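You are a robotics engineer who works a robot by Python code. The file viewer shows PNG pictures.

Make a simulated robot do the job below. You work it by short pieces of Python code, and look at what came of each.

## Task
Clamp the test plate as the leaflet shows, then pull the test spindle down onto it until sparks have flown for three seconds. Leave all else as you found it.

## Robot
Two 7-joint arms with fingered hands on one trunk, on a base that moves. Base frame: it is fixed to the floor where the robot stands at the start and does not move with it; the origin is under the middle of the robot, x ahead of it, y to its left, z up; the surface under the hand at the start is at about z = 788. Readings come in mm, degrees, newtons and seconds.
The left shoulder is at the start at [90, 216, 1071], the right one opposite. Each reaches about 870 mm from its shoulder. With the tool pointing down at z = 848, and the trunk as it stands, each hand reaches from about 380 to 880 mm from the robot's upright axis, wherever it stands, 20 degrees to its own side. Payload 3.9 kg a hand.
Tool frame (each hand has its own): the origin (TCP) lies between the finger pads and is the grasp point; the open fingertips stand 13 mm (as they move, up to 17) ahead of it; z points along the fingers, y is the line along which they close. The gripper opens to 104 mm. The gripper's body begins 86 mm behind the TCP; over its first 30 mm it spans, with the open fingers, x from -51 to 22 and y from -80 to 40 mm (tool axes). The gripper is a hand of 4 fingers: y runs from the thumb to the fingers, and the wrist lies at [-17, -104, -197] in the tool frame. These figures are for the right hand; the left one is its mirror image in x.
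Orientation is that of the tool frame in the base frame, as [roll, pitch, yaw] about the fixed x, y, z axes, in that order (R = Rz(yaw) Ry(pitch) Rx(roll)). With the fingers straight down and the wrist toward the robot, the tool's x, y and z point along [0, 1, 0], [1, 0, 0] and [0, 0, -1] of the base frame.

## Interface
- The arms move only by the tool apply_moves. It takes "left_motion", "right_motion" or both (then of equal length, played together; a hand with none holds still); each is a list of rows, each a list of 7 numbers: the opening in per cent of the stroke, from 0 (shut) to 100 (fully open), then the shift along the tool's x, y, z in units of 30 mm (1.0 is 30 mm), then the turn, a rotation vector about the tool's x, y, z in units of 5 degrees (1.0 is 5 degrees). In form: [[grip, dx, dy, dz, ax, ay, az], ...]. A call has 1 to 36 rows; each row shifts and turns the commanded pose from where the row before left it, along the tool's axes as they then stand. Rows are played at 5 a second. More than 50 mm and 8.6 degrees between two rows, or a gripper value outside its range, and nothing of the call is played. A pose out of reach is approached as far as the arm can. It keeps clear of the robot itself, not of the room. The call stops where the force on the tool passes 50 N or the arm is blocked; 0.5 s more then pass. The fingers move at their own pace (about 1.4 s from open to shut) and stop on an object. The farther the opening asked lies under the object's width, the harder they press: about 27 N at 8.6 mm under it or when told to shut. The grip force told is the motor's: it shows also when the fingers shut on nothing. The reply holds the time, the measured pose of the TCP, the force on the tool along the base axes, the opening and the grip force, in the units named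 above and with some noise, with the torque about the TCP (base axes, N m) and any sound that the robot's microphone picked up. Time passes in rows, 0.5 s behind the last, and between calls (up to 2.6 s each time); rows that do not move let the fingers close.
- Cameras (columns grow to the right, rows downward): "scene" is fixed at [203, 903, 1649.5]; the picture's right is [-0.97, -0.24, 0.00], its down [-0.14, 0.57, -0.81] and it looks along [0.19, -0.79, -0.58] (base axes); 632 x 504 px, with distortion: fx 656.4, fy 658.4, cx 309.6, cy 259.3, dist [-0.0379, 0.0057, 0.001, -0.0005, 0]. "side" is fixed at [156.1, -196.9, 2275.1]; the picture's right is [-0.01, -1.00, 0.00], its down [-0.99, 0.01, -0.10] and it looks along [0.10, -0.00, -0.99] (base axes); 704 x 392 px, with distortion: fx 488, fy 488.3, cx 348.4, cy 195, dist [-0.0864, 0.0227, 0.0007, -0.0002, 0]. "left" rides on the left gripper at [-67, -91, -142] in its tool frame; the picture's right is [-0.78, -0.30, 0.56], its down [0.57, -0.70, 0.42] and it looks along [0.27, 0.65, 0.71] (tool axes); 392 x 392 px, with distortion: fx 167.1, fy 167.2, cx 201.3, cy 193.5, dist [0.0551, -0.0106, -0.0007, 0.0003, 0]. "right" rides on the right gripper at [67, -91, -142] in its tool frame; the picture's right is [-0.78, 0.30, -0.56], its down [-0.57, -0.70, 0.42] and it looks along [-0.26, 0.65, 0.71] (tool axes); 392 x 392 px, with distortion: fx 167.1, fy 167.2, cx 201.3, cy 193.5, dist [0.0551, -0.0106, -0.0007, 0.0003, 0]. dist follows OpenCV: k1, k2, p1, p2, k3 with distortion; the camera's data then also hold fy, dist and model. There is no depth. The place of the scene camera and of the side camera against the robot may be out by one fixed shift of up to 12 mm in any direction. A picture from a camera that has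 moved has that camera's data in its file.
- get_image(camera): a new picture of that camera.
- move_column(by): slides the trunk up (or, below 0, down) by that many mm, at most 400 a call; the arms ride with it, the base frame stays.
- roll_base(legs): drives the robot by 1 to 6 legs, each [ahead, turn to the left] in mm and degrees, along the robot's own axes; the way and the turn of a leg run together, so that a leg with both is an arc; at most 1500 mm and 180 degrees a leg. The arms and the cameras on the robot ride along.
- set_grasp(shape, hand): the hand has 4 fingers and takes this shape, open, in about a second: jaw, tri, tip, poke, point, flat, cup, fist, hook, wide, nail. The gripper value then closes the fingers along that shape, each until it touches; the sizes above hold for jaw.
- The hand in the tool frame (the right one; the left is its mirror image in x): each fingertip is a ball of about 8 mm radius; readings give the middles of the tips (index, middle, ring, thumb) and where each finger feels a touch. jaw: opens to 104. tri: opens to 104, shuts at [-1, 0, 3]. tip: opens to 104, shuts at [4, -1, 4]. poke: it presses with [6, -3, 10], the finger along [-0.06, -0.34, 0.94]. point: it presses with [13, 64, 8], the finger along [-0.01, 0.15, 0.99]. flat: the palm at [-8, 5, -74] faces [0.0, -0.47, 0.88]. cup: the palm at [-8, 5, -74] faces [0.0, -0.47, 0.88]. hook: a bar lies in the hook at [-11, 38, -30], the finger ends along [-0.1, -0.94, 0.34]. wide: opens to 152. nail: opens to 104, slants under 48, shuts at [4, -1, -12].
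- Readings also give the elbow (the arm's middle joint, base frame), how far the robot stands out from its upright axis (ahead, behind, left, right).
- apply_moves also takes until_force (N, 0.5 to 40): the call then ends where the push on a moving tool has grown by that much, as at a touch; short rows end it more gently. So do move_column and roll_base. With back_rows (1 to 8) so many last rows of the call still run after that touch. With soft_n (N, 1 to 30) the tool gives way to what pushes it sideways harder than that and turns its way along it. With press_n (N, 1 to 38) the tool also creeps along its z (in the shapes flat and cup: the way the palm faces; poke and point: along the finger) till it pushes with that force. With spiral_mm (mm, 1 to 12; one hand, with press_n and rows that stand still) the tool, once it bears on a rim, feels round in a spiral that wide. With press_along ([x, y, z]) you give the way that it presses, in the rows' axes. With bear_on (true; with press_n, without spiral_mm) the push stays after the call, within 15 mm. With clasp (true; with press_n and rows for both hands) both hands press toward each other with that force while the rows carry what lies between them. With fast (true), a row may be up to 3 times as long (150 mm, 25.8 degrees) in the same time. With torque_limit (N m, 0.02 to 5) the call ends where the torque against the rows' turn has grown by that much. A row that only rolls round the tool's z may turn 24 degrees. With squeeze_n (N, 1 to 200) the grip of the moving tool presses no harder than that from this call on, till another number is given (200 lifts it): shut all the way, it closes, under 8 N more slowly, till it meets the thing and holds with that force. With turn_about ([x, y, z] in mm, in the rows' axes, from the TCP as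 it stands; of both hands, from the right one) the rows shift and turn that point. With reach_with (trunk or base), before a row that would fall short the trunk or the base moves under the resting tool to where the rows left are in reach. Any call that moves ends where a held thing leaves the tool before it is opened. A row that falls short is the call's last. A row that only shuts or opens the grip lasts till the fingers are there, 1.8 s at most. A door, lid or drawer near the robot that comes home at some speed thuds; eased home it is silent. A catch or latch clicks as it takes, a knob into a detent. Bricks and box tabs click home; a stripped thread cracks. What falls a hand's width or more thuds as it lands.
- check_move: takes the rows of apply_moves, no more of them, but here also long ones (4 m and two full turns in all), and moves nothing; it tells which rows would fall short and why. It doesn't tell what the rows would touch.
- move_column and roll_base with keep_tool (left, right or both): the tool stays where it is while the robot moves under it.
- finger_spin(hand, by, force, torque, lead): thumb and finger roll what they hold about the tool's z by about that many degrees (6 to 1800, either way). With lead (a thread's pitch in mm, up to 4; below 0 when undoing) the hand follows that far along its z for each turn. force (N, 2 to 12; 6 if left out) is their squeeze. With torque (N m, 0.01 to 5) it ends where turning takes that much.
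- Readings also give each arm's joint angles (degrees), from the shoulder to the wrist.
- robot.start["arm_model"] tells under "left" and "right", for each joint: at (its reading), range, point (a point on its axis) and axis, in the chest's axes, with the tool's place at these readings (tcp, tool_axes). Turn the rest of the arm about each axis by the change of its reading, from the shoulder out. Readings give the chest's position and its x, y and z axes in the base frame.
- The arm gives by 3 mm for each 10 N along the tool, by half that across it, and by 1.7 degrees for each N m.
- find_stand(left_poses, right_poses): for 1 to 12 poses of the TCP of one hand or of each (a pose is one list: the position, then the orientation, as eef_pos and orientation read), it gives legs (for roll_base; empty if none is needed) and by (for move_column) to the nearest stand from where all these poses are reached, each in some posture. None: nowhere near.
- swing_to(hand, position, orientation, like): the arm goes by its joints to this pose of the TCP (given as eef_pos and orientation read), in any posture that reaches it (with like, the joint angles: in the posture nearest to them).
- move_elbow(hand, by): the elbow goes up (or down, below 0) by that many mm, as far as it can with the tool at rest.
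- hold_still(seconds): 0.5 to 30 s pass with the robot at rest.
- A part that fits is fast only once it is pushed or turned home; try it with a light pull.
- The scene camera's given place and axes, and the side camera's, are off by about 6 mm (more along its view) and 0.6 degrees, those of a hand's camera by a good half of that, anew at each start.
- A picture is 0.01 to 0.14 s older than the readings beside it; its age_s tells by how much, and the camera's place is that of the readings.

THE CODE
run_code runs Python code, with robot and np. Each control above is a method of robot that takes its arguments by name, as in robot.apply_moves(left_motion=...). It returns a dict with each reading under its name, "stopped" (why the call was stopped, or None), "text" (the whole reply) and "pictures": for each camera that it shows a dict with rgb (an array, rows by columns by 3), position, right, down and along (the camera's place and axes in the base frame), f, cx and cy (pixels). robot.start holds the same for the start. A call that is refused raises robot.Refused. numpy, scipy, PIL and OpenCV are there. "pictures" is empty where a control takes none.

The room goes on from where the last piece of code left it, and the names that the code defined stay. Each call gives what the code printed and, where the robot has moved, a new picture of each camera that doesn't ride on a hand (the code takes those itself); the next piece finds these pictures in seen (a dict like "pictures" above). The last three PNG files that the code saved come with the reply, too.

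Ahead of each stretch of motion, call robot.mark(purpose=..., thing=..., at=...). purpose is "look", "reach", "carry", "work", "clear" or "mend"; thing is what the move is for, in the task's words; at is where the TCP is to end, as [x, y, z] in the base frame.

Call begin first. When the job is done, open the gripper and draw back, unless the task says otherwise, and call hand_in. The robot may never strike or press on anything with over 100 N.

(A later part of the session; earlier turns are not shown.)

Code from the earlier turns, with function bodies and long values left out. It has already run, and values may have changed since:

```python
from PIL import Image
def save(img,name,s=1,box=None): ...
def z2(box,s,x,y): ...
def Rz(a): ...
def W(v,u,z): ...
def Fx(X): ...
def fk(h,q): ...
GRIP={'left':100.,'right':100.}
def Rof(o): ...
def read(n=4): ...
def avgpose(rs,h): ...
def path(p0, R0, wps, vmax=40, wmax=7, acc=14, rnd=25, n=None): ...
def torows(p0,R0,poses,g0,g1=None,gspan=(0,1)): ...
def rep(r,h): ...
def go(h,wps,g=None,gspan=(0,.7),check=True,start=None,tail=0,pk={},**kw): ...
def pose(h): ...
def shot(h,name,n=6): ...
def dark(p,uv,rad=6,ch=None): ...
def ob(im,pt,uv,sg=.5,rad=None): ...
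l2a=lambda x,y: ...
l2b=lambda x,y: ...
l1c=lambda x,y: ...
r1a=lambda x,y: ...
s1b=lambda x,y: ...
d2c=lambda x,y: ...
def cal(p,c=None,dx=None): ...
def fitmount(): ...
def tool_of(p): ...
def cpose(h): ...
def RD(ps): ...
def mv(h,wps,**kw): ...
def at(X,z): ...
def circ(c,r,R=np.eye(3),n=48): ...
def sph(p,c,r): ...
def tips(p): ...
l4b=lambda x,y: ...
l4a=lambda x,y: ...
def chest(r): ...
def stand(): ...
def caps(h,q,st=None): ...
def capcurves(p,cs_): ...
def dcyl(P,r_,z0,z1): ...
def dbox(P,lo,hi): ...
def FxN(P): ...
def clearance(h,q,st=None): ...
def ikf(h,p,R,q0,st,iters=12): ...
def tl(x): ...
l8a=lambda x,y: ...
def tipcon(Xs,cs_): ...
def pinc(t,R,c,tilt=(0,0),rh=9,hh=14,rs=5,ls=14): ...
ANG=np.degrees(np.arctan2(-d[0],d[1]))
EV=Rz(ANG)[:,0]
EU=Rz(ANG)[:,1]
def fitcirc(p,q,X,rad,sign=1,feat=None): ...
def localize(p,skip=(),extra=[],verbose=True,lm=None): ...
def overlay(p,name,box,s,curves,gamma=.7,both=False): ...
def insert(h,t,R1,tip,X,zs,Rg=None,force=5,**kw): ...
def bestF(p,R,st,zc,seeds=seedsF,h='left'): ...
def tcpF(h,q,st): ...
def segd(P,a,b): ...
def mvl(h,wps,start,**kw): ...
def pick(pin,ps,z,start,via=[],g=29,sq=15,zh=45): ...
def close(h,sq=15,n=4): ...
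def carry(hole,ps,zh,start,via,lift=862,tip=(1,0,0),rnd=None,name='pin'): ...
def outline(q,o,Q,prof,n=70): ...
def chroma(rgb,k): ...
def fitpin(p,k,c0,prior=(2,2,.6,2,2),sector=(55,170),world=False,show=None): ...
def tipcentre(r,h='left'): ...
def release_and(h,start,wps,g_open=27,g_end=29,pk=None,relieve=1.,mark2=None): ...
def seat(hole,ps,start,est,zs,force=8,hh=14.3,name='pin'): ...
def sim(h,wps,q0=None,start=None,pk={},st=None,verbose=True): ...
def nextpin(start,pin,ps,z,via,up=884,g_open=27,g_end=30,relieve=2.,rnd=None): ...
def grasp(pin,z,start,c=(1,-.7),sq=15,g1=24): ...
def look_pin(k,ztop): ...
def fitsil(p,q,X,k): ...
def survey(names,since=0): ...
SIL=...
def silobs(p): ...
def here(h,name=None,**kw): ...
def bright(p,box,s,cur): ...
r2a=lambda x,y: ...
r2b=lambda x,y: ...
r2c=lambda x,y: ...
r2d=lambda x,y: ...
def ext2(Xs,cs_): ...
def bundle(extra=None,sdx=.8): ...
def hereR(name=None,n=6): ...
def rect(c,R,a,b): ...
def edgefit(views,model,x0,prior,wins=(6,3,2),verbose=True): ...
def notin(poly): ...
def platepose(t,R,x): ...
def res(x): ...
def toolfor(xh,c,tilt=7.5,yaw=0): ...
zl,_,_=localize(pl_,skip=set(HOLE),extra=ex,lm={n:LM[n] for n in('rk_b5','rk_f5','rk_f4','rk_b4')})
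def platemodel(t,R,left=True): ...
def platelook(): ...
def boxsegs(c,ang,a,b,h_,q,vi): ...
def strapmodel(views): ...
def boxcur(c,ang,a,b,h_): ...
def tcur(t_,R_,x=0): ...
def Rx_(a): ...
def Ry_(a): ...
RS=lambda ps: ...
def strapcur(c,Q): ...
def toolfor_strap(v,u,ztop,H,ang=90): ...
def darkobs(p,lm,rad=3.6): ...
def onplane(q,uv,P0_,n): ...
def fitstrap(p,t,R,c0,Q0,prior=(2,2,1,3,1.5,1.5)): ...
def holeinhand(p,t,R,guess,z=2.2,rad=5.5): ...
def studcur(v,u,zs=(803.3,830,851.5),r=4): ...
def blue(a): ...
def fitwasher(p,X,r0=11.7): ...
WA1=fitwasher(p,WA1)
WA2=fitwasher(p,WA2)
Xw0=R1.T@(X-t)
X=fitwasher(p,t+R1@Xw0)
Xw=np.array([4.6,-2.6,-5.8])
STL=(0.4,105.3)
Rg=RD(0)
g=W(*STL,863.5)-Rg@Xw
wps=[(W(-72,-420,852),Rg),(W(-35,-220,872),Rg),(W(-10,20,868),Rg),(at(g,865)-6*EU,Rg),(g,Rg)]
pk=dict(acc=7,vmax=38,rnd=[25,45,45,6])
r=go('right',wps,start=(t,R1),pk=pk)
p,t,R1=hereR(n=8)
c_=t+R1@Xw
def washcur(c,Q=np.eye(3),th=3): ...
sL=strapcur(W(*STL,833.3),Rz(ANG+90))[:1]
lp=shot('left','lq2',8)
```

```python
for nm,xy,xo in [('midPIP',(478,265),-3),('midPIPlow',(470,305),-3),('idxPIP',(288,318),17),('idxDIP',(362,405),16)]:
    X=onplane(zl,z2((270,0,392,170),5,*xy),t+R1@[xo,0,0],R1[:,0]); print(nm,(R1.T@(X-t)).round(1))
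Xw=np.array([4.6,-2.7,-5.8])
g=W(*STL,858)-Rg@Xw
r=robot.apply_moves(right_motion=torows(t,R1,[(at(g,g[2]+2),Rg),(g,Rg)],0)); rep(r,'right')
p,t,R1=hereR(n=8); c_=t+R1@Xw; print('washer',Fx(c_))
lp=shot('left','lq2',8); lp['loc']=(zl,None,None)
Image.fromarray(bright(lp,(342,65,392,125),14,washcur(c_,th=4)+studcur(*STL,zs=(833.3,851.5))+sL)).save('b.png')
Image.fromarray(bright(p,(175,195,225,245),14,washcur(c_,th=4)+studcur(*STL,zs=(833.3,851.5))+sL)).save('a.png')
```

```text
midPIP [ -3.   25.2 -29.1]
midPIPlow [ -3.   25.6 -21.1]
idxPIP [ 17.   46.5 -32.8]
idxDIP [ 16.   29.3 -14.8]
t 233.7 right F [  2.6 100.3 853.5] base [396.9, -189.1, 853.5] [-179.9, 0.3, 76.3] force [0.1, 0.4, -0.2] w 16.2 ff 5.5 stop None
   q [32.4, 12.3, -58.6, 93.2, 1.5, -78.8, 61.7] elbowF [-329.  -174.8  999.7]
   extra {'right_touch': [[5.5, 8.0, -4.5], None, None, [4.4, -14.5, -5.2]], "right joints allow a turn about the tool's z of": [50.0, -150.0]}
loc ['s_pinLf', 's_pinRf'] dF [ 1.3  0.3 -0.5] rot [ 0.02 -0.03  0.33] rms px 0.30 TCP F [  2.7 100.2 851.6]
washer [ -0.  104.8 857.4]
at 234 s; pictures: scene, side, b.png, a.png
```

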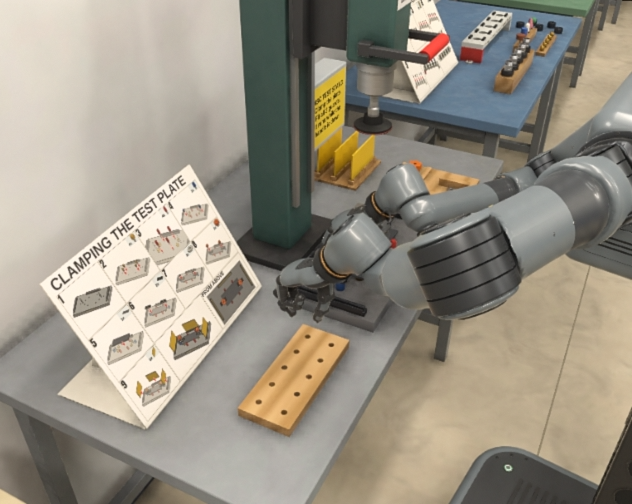

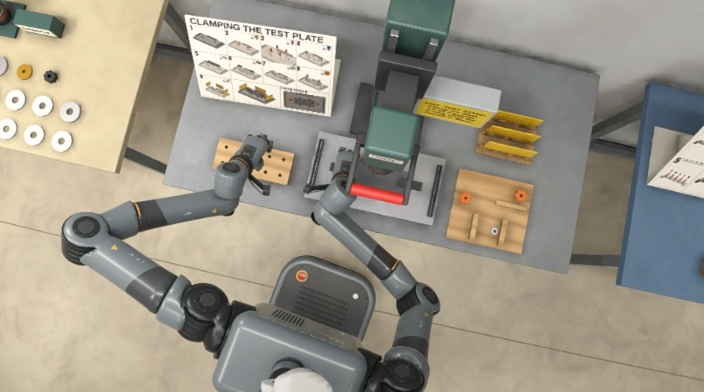

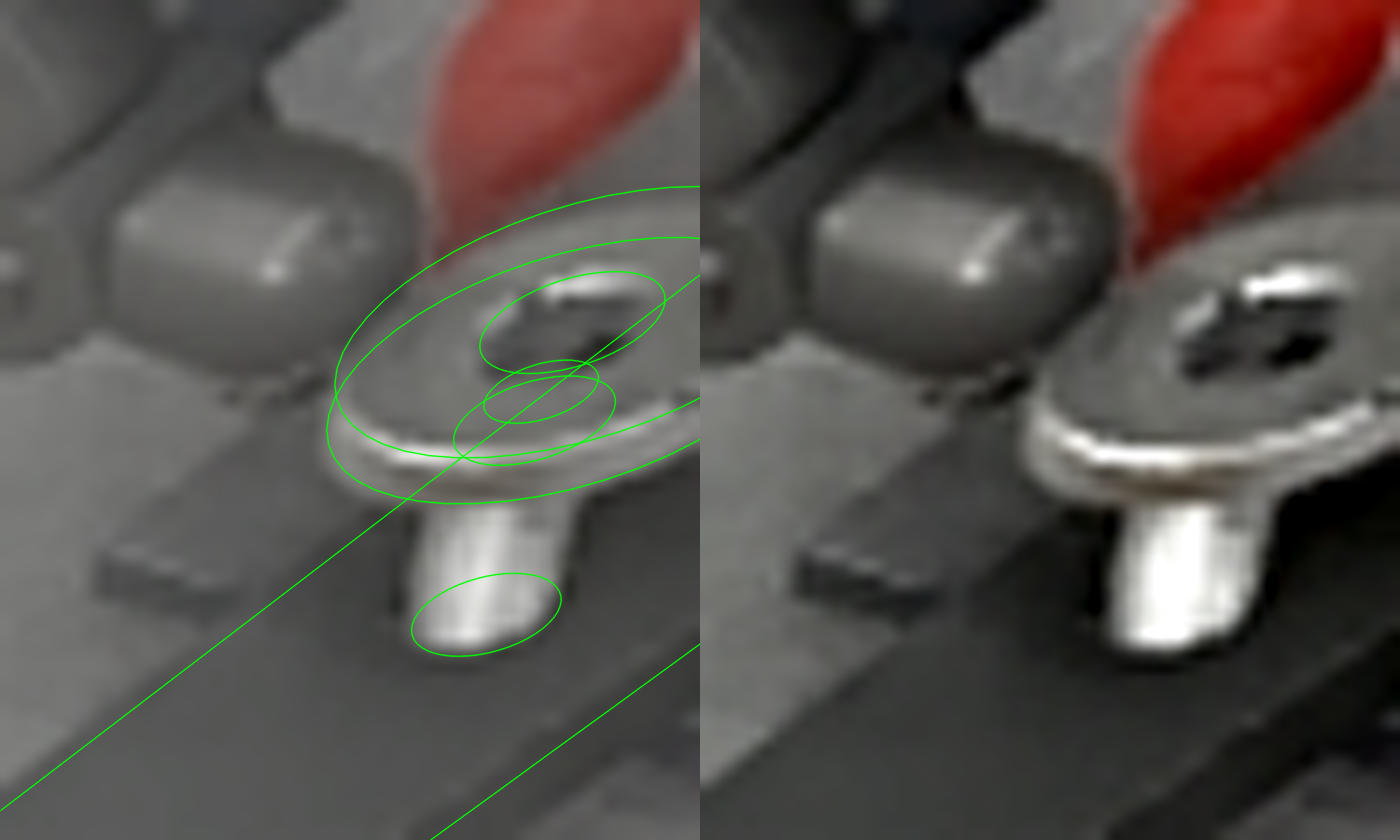

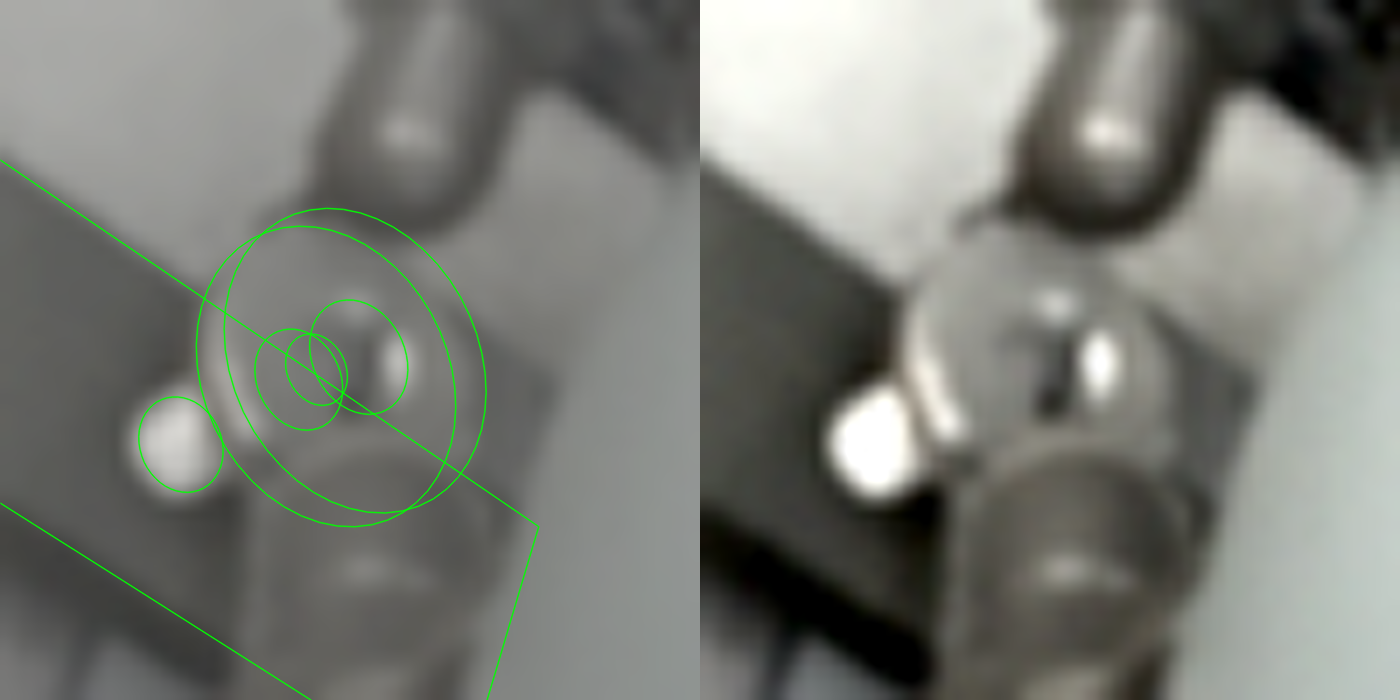

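```python
g=t+EV*.2+EU*.3; dzt=t[2]-c_[2]
rows=torows(t,R1,[(at(g,z+dzt),R1) for z in (856.2,855,853.5,852,850,847,843.5,840,837.5,836,834.5,833.5)],0)
r=robot.apply_moves(right_motion=rows,until_force=2); rep(r,'right'); print(r['right_fingertips'])
p,t,R1=hereR(n=8); c_=t+R1@Xw; print('washer',Fx(c_))
lp=shot('left','lq2',8); lp['loc']=(zl,None,None)
Image.fromarray(bright(lp,(342,75,392,135),14,washcur(c_,th=4)+studcur(*STL,zs=(833.3,851.5))+sL)).save('b.png')
Image.fromarray(bright(p,(175,195,225,245),14,washcur(c_,th=4)+studcur(*STL,zs=(833.3,851.5))+sL)).save('a.png')
```

```text
t 235.7 right F [  2.4 100.2 843.7] base [396.7, -189.2, 843.7] [-179.9, 0.3, 76.3] force [1.0, -0.1, -0.7] w 16.4 ff 5.4 stop stopped in row 8 (right hand): the force on the tool changed by as much as was asked; the commanded pose now lies on the row's line, as far along as the tool got
   q [31.9, 12.0, -59.1, 91.8, 0.9, -77.4, 62.1] elbowF [-328.7 -173.6  999. ]
   extra {'right_touch': [[4.9, 9.1, -4.6], None, None, [5.4, -13.4, -5.2]], "right joints allow a turn about the tool's z of": [50.0, -140.0], 'stopped in row 8 (right hand)': "the force on the tool changed by as much as was asked; the commanded pose now lies on the row's line, as far along as the tool got"}
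[[8.1, 14.5, -12.1], [-10.5, -3.3, -55.2], [-30.4, -5.1, -62.6], [0.7, -18.4, -12.8]]
loc ['s_pinLf', 's_pinRf'] dF [ 0.6  0.8 -1.5] rot [ 0.09 -0.06  0.33] rms px 0.33 TCP F [  2.8 101.1 841.6]
washer [  0.1 105.7 847.4]
at 236 s; pictures: scene, side, b.png, a.png
```

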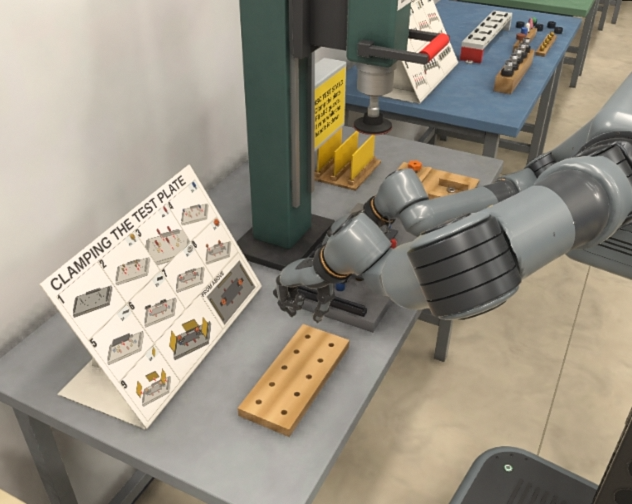

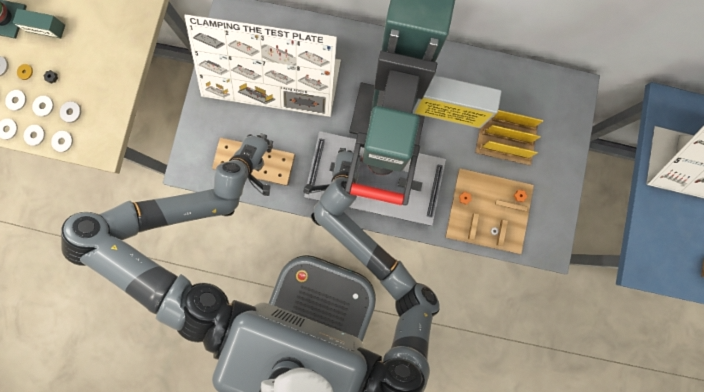

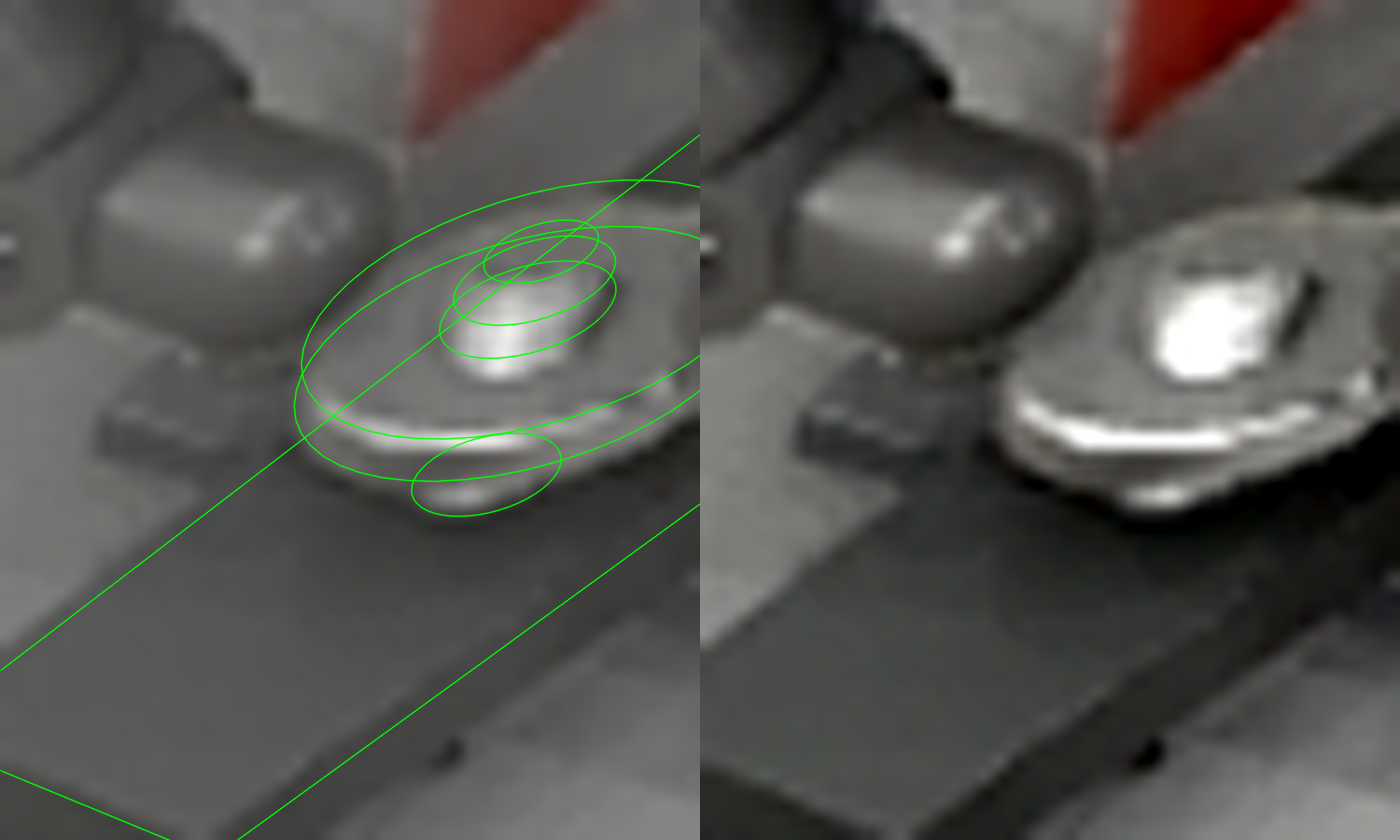

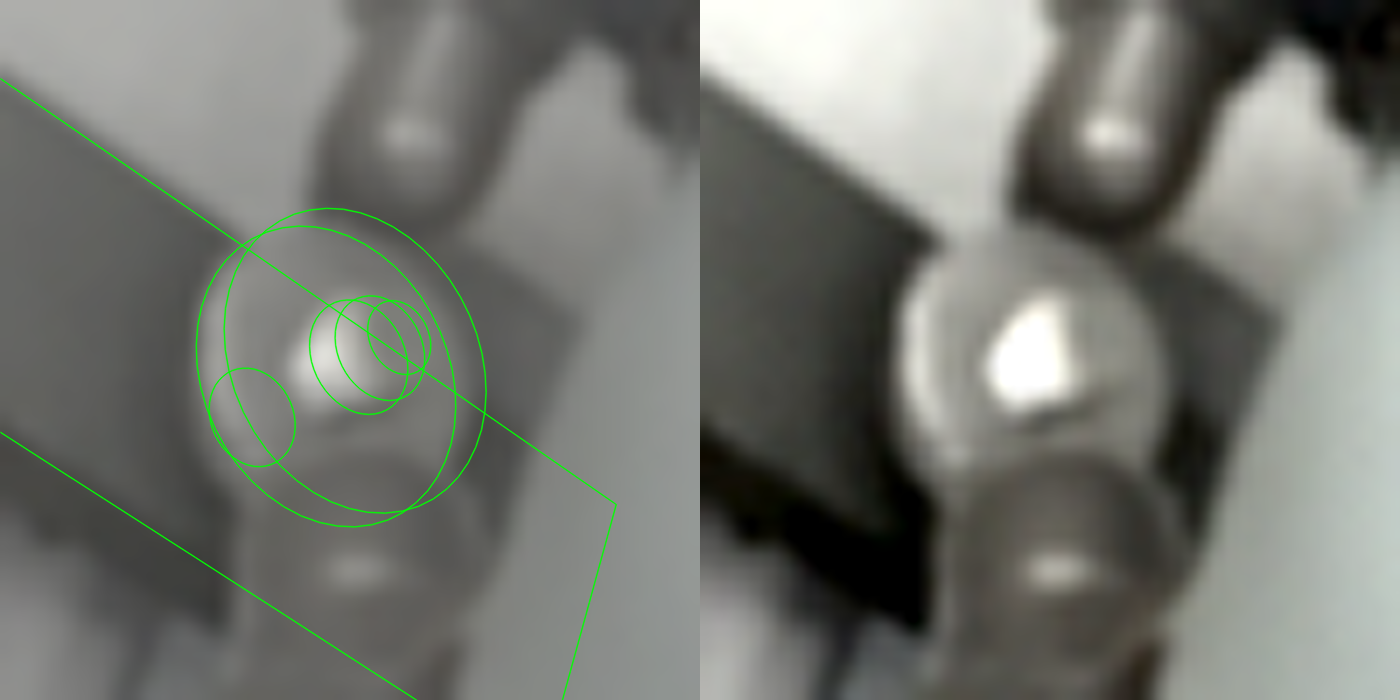

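```python
rows=torows(t,R1,[(t-[0,0,z]-EU*.2,R1) for z in (1.5,3.5,5.5,7.5,9.5,11,12.2,13.2)],0)
r=robot.apply_moves(right_motion=rows,until_force=3); rep(r,'right'); print(r['right_fingertips'])
p,t,R1=hereR(n=8); c_=t+R1@Xw; print('washer',Fx(c_))
lp=shot('left','lq2',8); lp['loc']=(zl,None,None)
Image.fromarray(bright(lp,(342,75,392,135),14,washcur(W(*STL,835.3),th=4)+sL)).save('b.png')
Image.fromarray(bright(p,(175,195,225,245),14,washcur(c_,th=4)+sL)).save('a.png')
```

```text
t 237.6 right F [  2.2  98.5 834.4] base [396.1, -190.8, 834.4] [-179.9, 0.3, 76.3] force [-0.2, -0.8, 0.0] w 16.5 ff 5.0 stop stopped in row 7 (right hand): the force on the tool changed by as much as was asked; the commanded pose now lies on the row's line, as far along as the tool got
   q [31.5, 11.9, -59.4, 90.6, 0.5, -76.1, 62.4] elbowF [-330.9 -172.7 1000.5]
   extra {'right_touch': [[5.5, 9.4, -5.2], None, None, [3.7, -14.2, -5.4]], "right joints allow a turn about the tool's z of": [50.0, -140.0], 'stopped in row 7 (right hand)': "the force on the tool changed by as much as was asked; the commanded pose now lies on the row's line, as far along as the tool got"}
[[8.1, 14.5, -12.1], [-10.5, -3.3, -55.2], [-30.4, -5.1, -62.6], [0.7, -18.4, -12.8]]
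loc ['s_pinLf', 's_pinRf'] dF [ 0.9 -0.6 -0.5] rot [ 0.05 -0.03  0.44] rms px 0.31 TCP F [  3.1 100.6 832.7]
washer [  0.4 105.2 838.5]
at 238 s; pictures: scene, side, b.png, a.png
```

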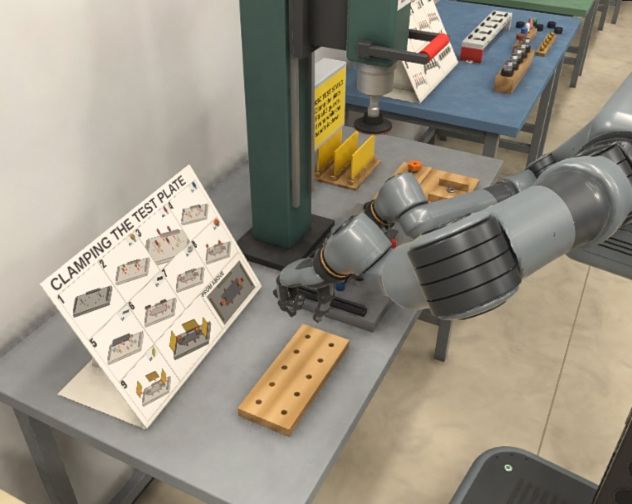

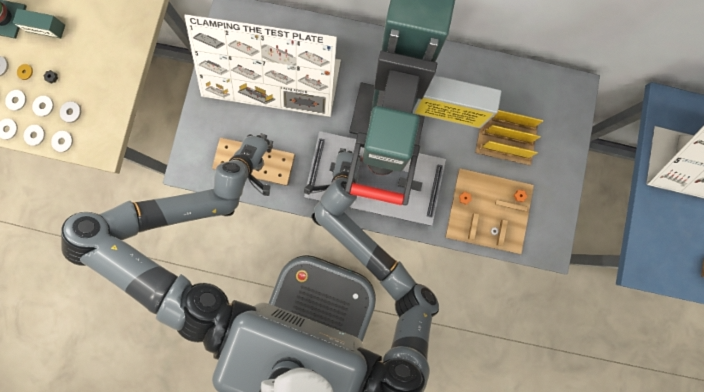

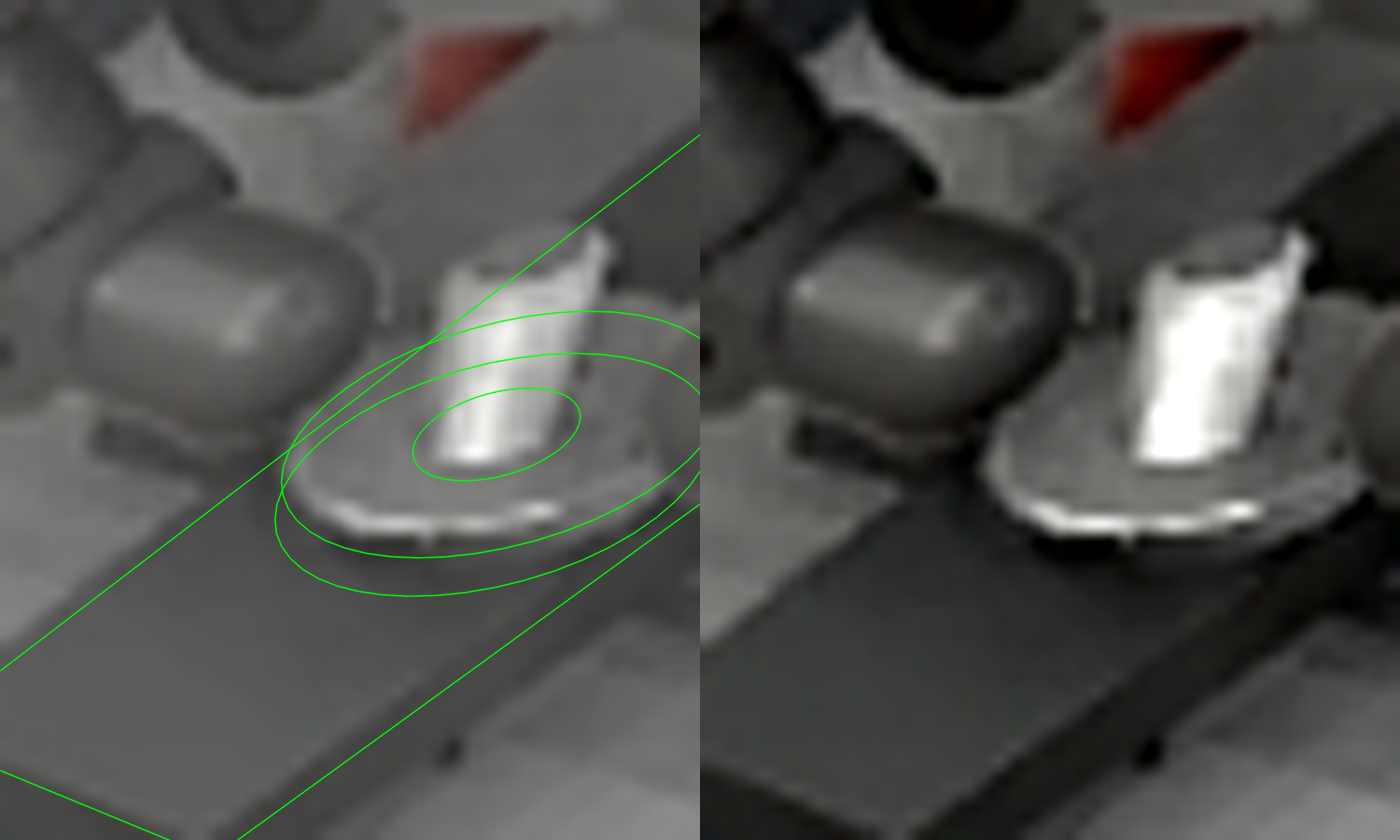

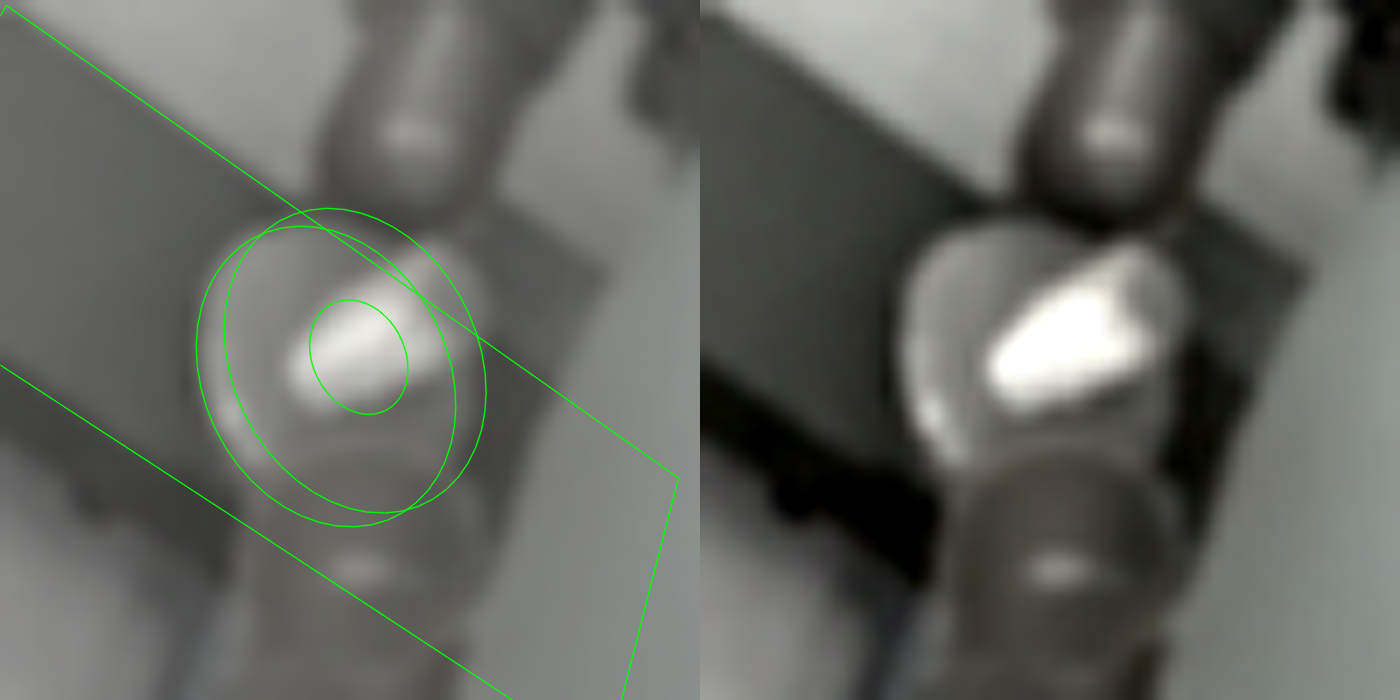

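```python
robot.mark(purpose='reach',thing='second washer',at=list(map(float,W(-75,-399,800))))
t1=t-[0,0,1.0]
rows=torows(t,R1,[(t1,R1)],0)+[[32,0,0,0,0,0,0]]*3
RP=RD(0)@Ry_(-5); print('tool -x axis z comp',(-RP[:,0])[2])
wps=[(at(t,872),R1),(W(-15,0,868),RD(0)),(W(-50,-220,872),RD(0)),(W(-74,-392,858),RP),(W(-74.5,-398,845),RP)]
pk=dict(acc=8,rnd=[10,45,45,12])
sim('right',wps,start=(t1,R1),pk=pk)
ps_=path(t1,R1,wps,**pk); print([list(map(int,Fx(a[0]).round())) for a in ps_[:7]])
rows+=torows(t1,R1,ps_,32); print(len(rows))
r=robot.apply_moves(right_motion=rows); GRIP['right']=32; rep(r,'right')
r=robot.set_grasp(shape='poke',hand='right'); GRIP['right']=100; rep(r,'right'); print(r['right_fingertips'])
p,t,R1=hereR(n=8)
WA1=fitwasher(p,WA1)
Image.fromarray(bright(p,(120,150,260,290),6,[circ(WA1,11.7)]+[sph(p['loc'][0],t+R1@np.array(f),7) for f in r['right_fingertips']])).save('a.png')
lp=shot('left','lq2',8); lp['loc']=(zl,None,None)
Image.fromarray(bright(lp,(342,75,392,135),12,washcur(W(*STL,835.3),th=4)+sL)).save('b.png')
```

```text
tool -x axis z comp 0.08715574274765818
clear (34, 'disc') at [ -8.3  37.2 869.5] end (285, 'sign') ikerr 0.0 min|q6| 42 maxdq 5 margin 24 [ -3.5  68.9 -19.4 106.4  43.6 -41.7  22.9]
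[[3, 101, 836], [3, 101, 849], [3, 99, 869], [-2, 72, 871], [-8, 37, 869], [-15, -1, 869], [-21, -39, 869]]
23
t 243.4 right F [ -79.7 -397.4  847.6] base [200.6, -653.9, 847.6] [179.6, 5.1, 76.0] force [-1.0, -0.1, 0.3] w 33.6 ff 0.1 stop None
   q [-5.4, 68.2, -17.6, 107.6, 42.5, -42.2, 23.3] elbowF [-526.3 -397.  1119.1]
   extra {"right joints allow a turn about the tool's z of": [200.0, -190.0]}
t 245.0 right F [ -80.  -397.4  847.8] base [200.4, -653.8, 847.8] [179.6, 5.1, 75.9] force [1.0, -0.4, -1.3] w 0.0 ff 0.0 stop None
   q [-5.4, 68.2, -17.5, 107.6, 42.3, -42.2, 23.4] elbowF [-526.3 -397.  1119.1]
[[6.0, -7.5, -0.3], [-11.2, -2.5, -39.6], [-29.8, -6.8, -49.9], [17.9, 2.6, -35.0]]
loc ['knob1'] dF [0.2 0.6 0.1] rot [ 0.01 -0.01  0.01] rms px 0.02 TCP F [ -80.1 -397.3  847.4]
washer F [ -78.1 -394.1  789. ] r 11.72 n 36 rms 0.28
at 245 s; pictures: scene, side, a.png, b.png
```

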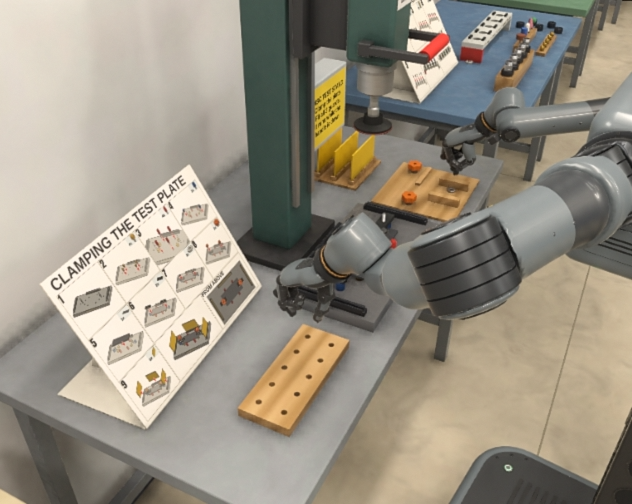

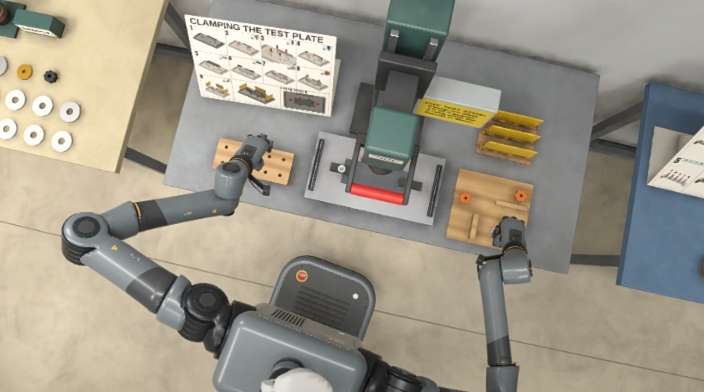

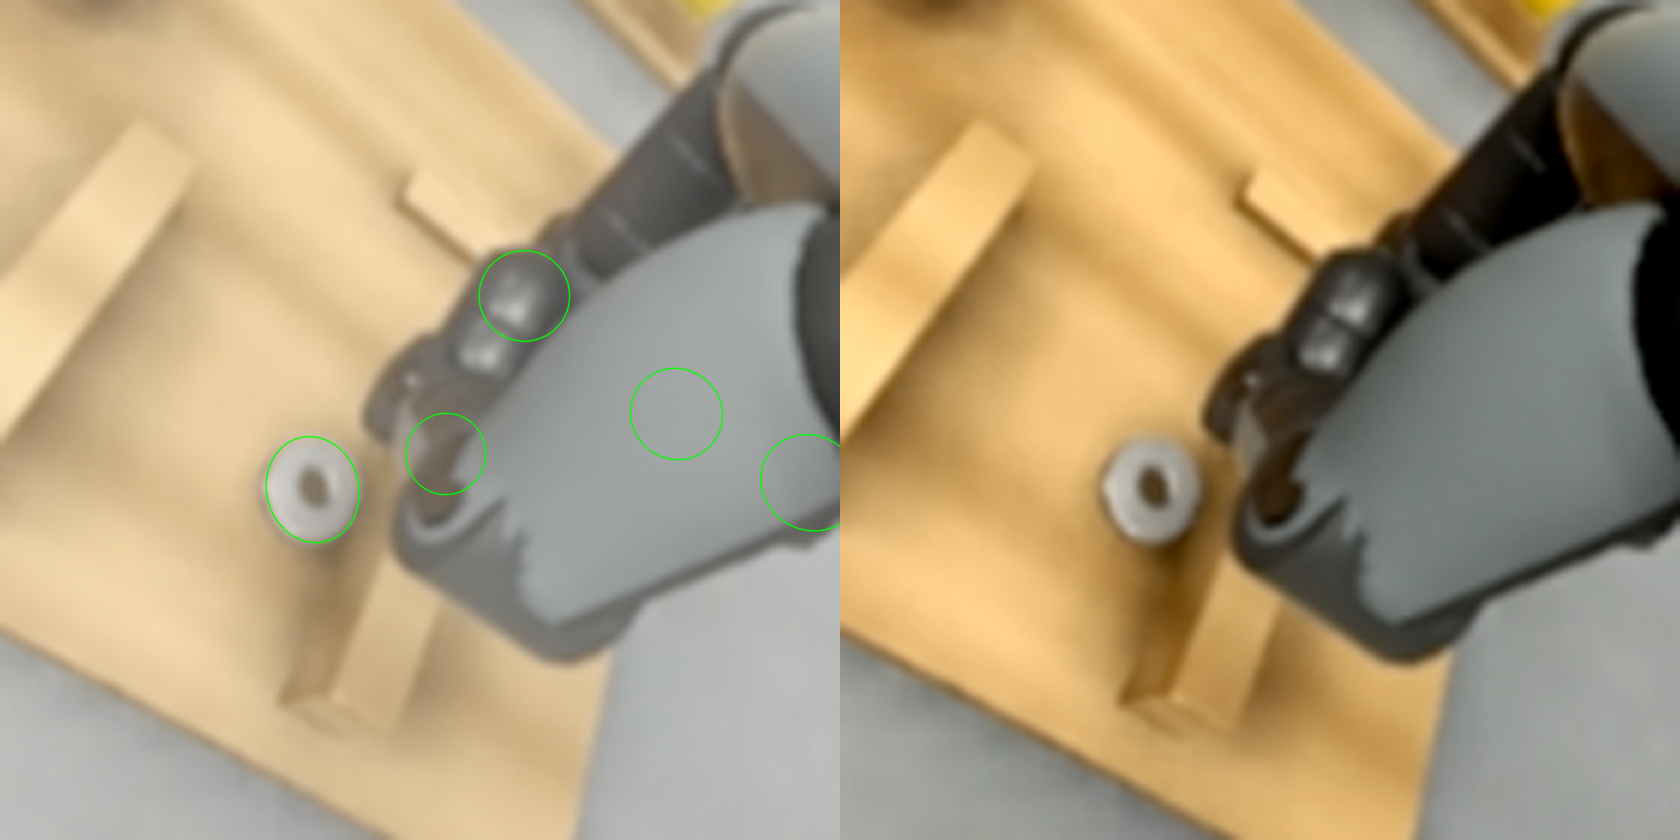

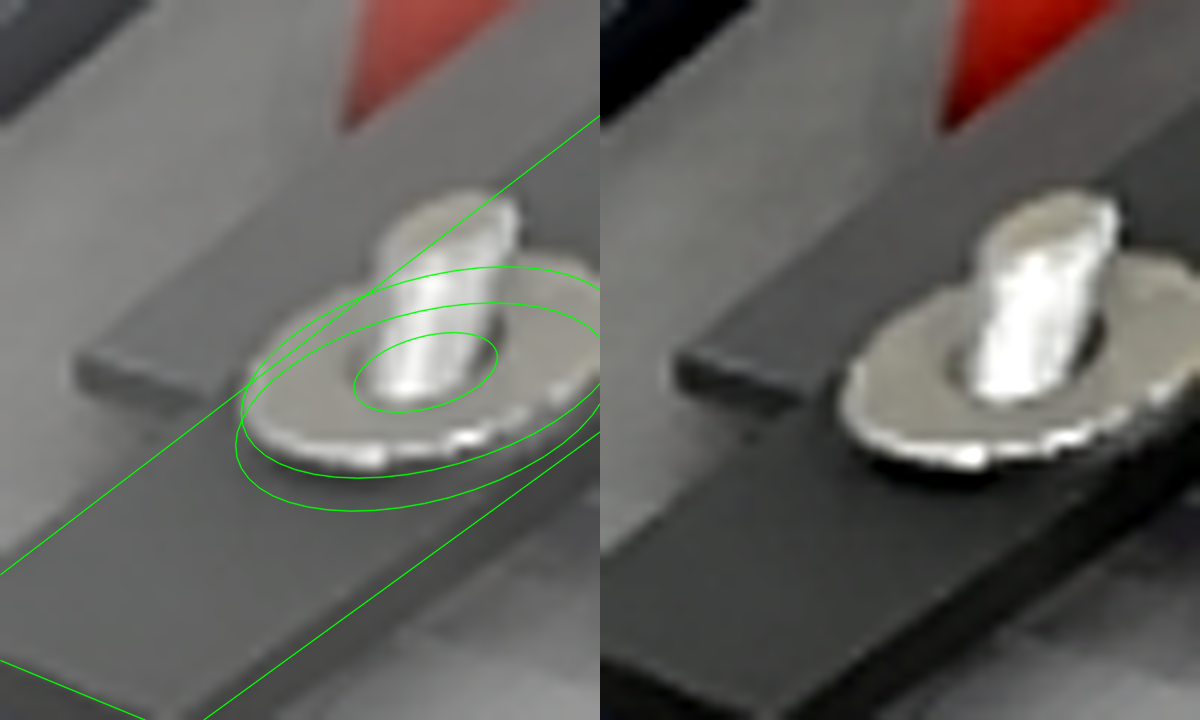

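```python
WA1=W(-77.8,-393.6,789)
TIPP=np.array([6.3,-2,2.])
g=at(WA1,791.5+7.5+12)-RP@TIPP
r=go('right',[(g,RP)],start=(t,R1),pk=dict(acc=6)); print(r['right_fingertips'])
p,t,R1=hereR(n=8)
X=fitwasher(p,WA1)
print('tip F',Fx(t+R1@np.array(r['right_fingertips'][0])))
Image.fromarray(bright(p,(140,170,240,270),8,[circ(X,11.7)]+[sph(p['loc'][0],t+R1@np.array(f),7) for f in r['right_fingertips']])).save('a.png')
```

```text
t 246.5 right F [ -74.9 -401.1  814.2] base [204.5, -658.6, 814.2] [-180.0, 5.2, 76.5] force [0.3, 0.2, 0.5] w 0.0 ff 0.1 stop None
   q [-2.7, 64.5, -21.4, 102.2, 40.6, -40.0, 21.0] elbowF [-518.5 -388.6 1101.4]
   extra {"right joints allow a turn about the tool's z of": [190.0, -180.0]}
[[5.7, -9.9, -0.8], [-11.2, -4.4, -45.3], [-30.8, -7.0, -54.5], [17.9, -1.6, -34.8]]
loc ['knob1'] dF [-0.4  0.1 -0.2] rot [-0.01  0.01  0.02] rms px 0.02 TCP F [ -75.3 -400.5  813.1]
washer F [ -78.  -393.6  789. ] r 11.57 n 18 rms 0.26
tip F [ -85.2 -394.7  813.4]
at 246 s; pictures: scene, side, a.png
```

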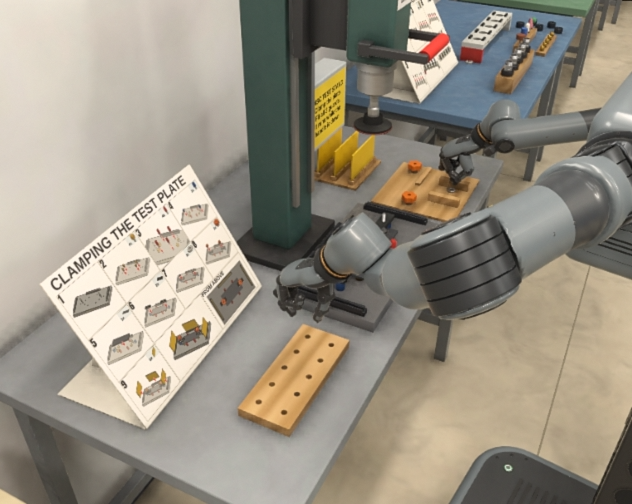

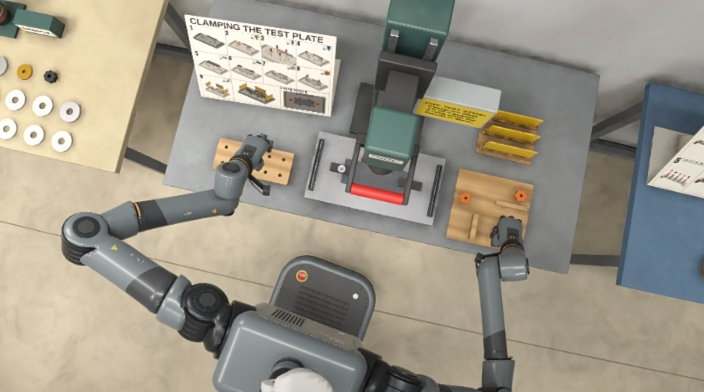

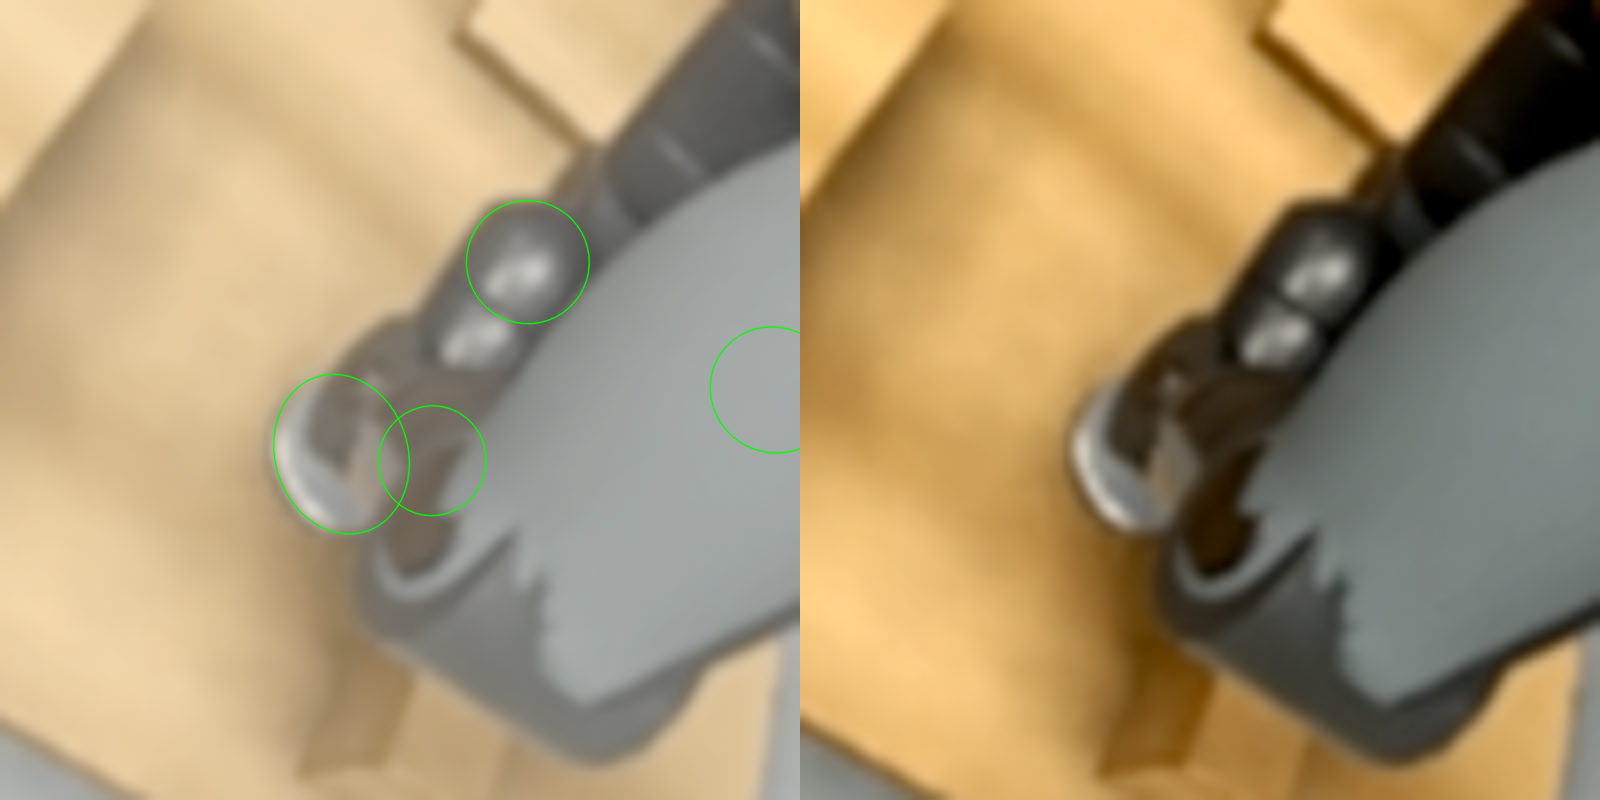

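```python
WA1=W(-77.9,-393.6,789)
CP=np.array([7.7,-5.5,8.])
rows=torows(t,R1,[(at(WA1,z)-RP@CP,RP) for z in (800,796,793.5,792,790.5,789,788)],100)
r=robot.apply_moves(right_motion=rows,until_force=2); rep(r,'right'); print(r['right_fingertips'])
p,t,R1=hereR(n=8)
tc=r.get('right_touch'); print([None if c is None else Fx(t+R1@np.array(c)) for c in tc] if tc else None)
Image.fromarray(bright(p,(140,170,240,270),8,[circ(WA1,11.7)]+[sph(p['loc'][0],t+R1@np.array(f),7) for f in r['right_fingertips']])).save('a.png')
```

```text
t 248.4 right F [ -72.5 -401.2  800.1] base [206.8, -659.2, 800.1] [179.8, 4.7, 76.4] force [1.1, 0.4, 1.2] w 0.0 ff 0.0 stop stopped in row 7 (right hand): the force on the tool changed by as much as was asked; the commanded pose now lies on the row's line, as far along as the tool got
   q [-1.6, 62.8, -22.7, 99.7, 40.6, -38.6, 20.1] elbowF [-518.9 -387.8 1093.9]
   extra {'right_touch': [[3.1, -5.2, 8.1], None, None, None], "right joints allow a turn about the tool's z of": [190.0, -180.0], 'stopped in row 7 (right hand)': "the force on the tool changed by as much as was asked; the commanded pose now lies on the row's line, as far along as the tool got"}
[[5.8, -8.5, 0.0], [-11.2, -4.4, -45.3], [-30.8, -7.0, -54.5], [17.9, -1.6, -34.8]]
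loc ['knob1'] dF [0.7 0.8 0.5] rot [ 0.03 -0.03 -0.01] rms px 0.04 TCP F [ -72.9 -399.6  800.3]
[array([ -78.1, -397.2,  792. ]), None, None, None]
at 248 s; pictures: scene, side, a.png
```

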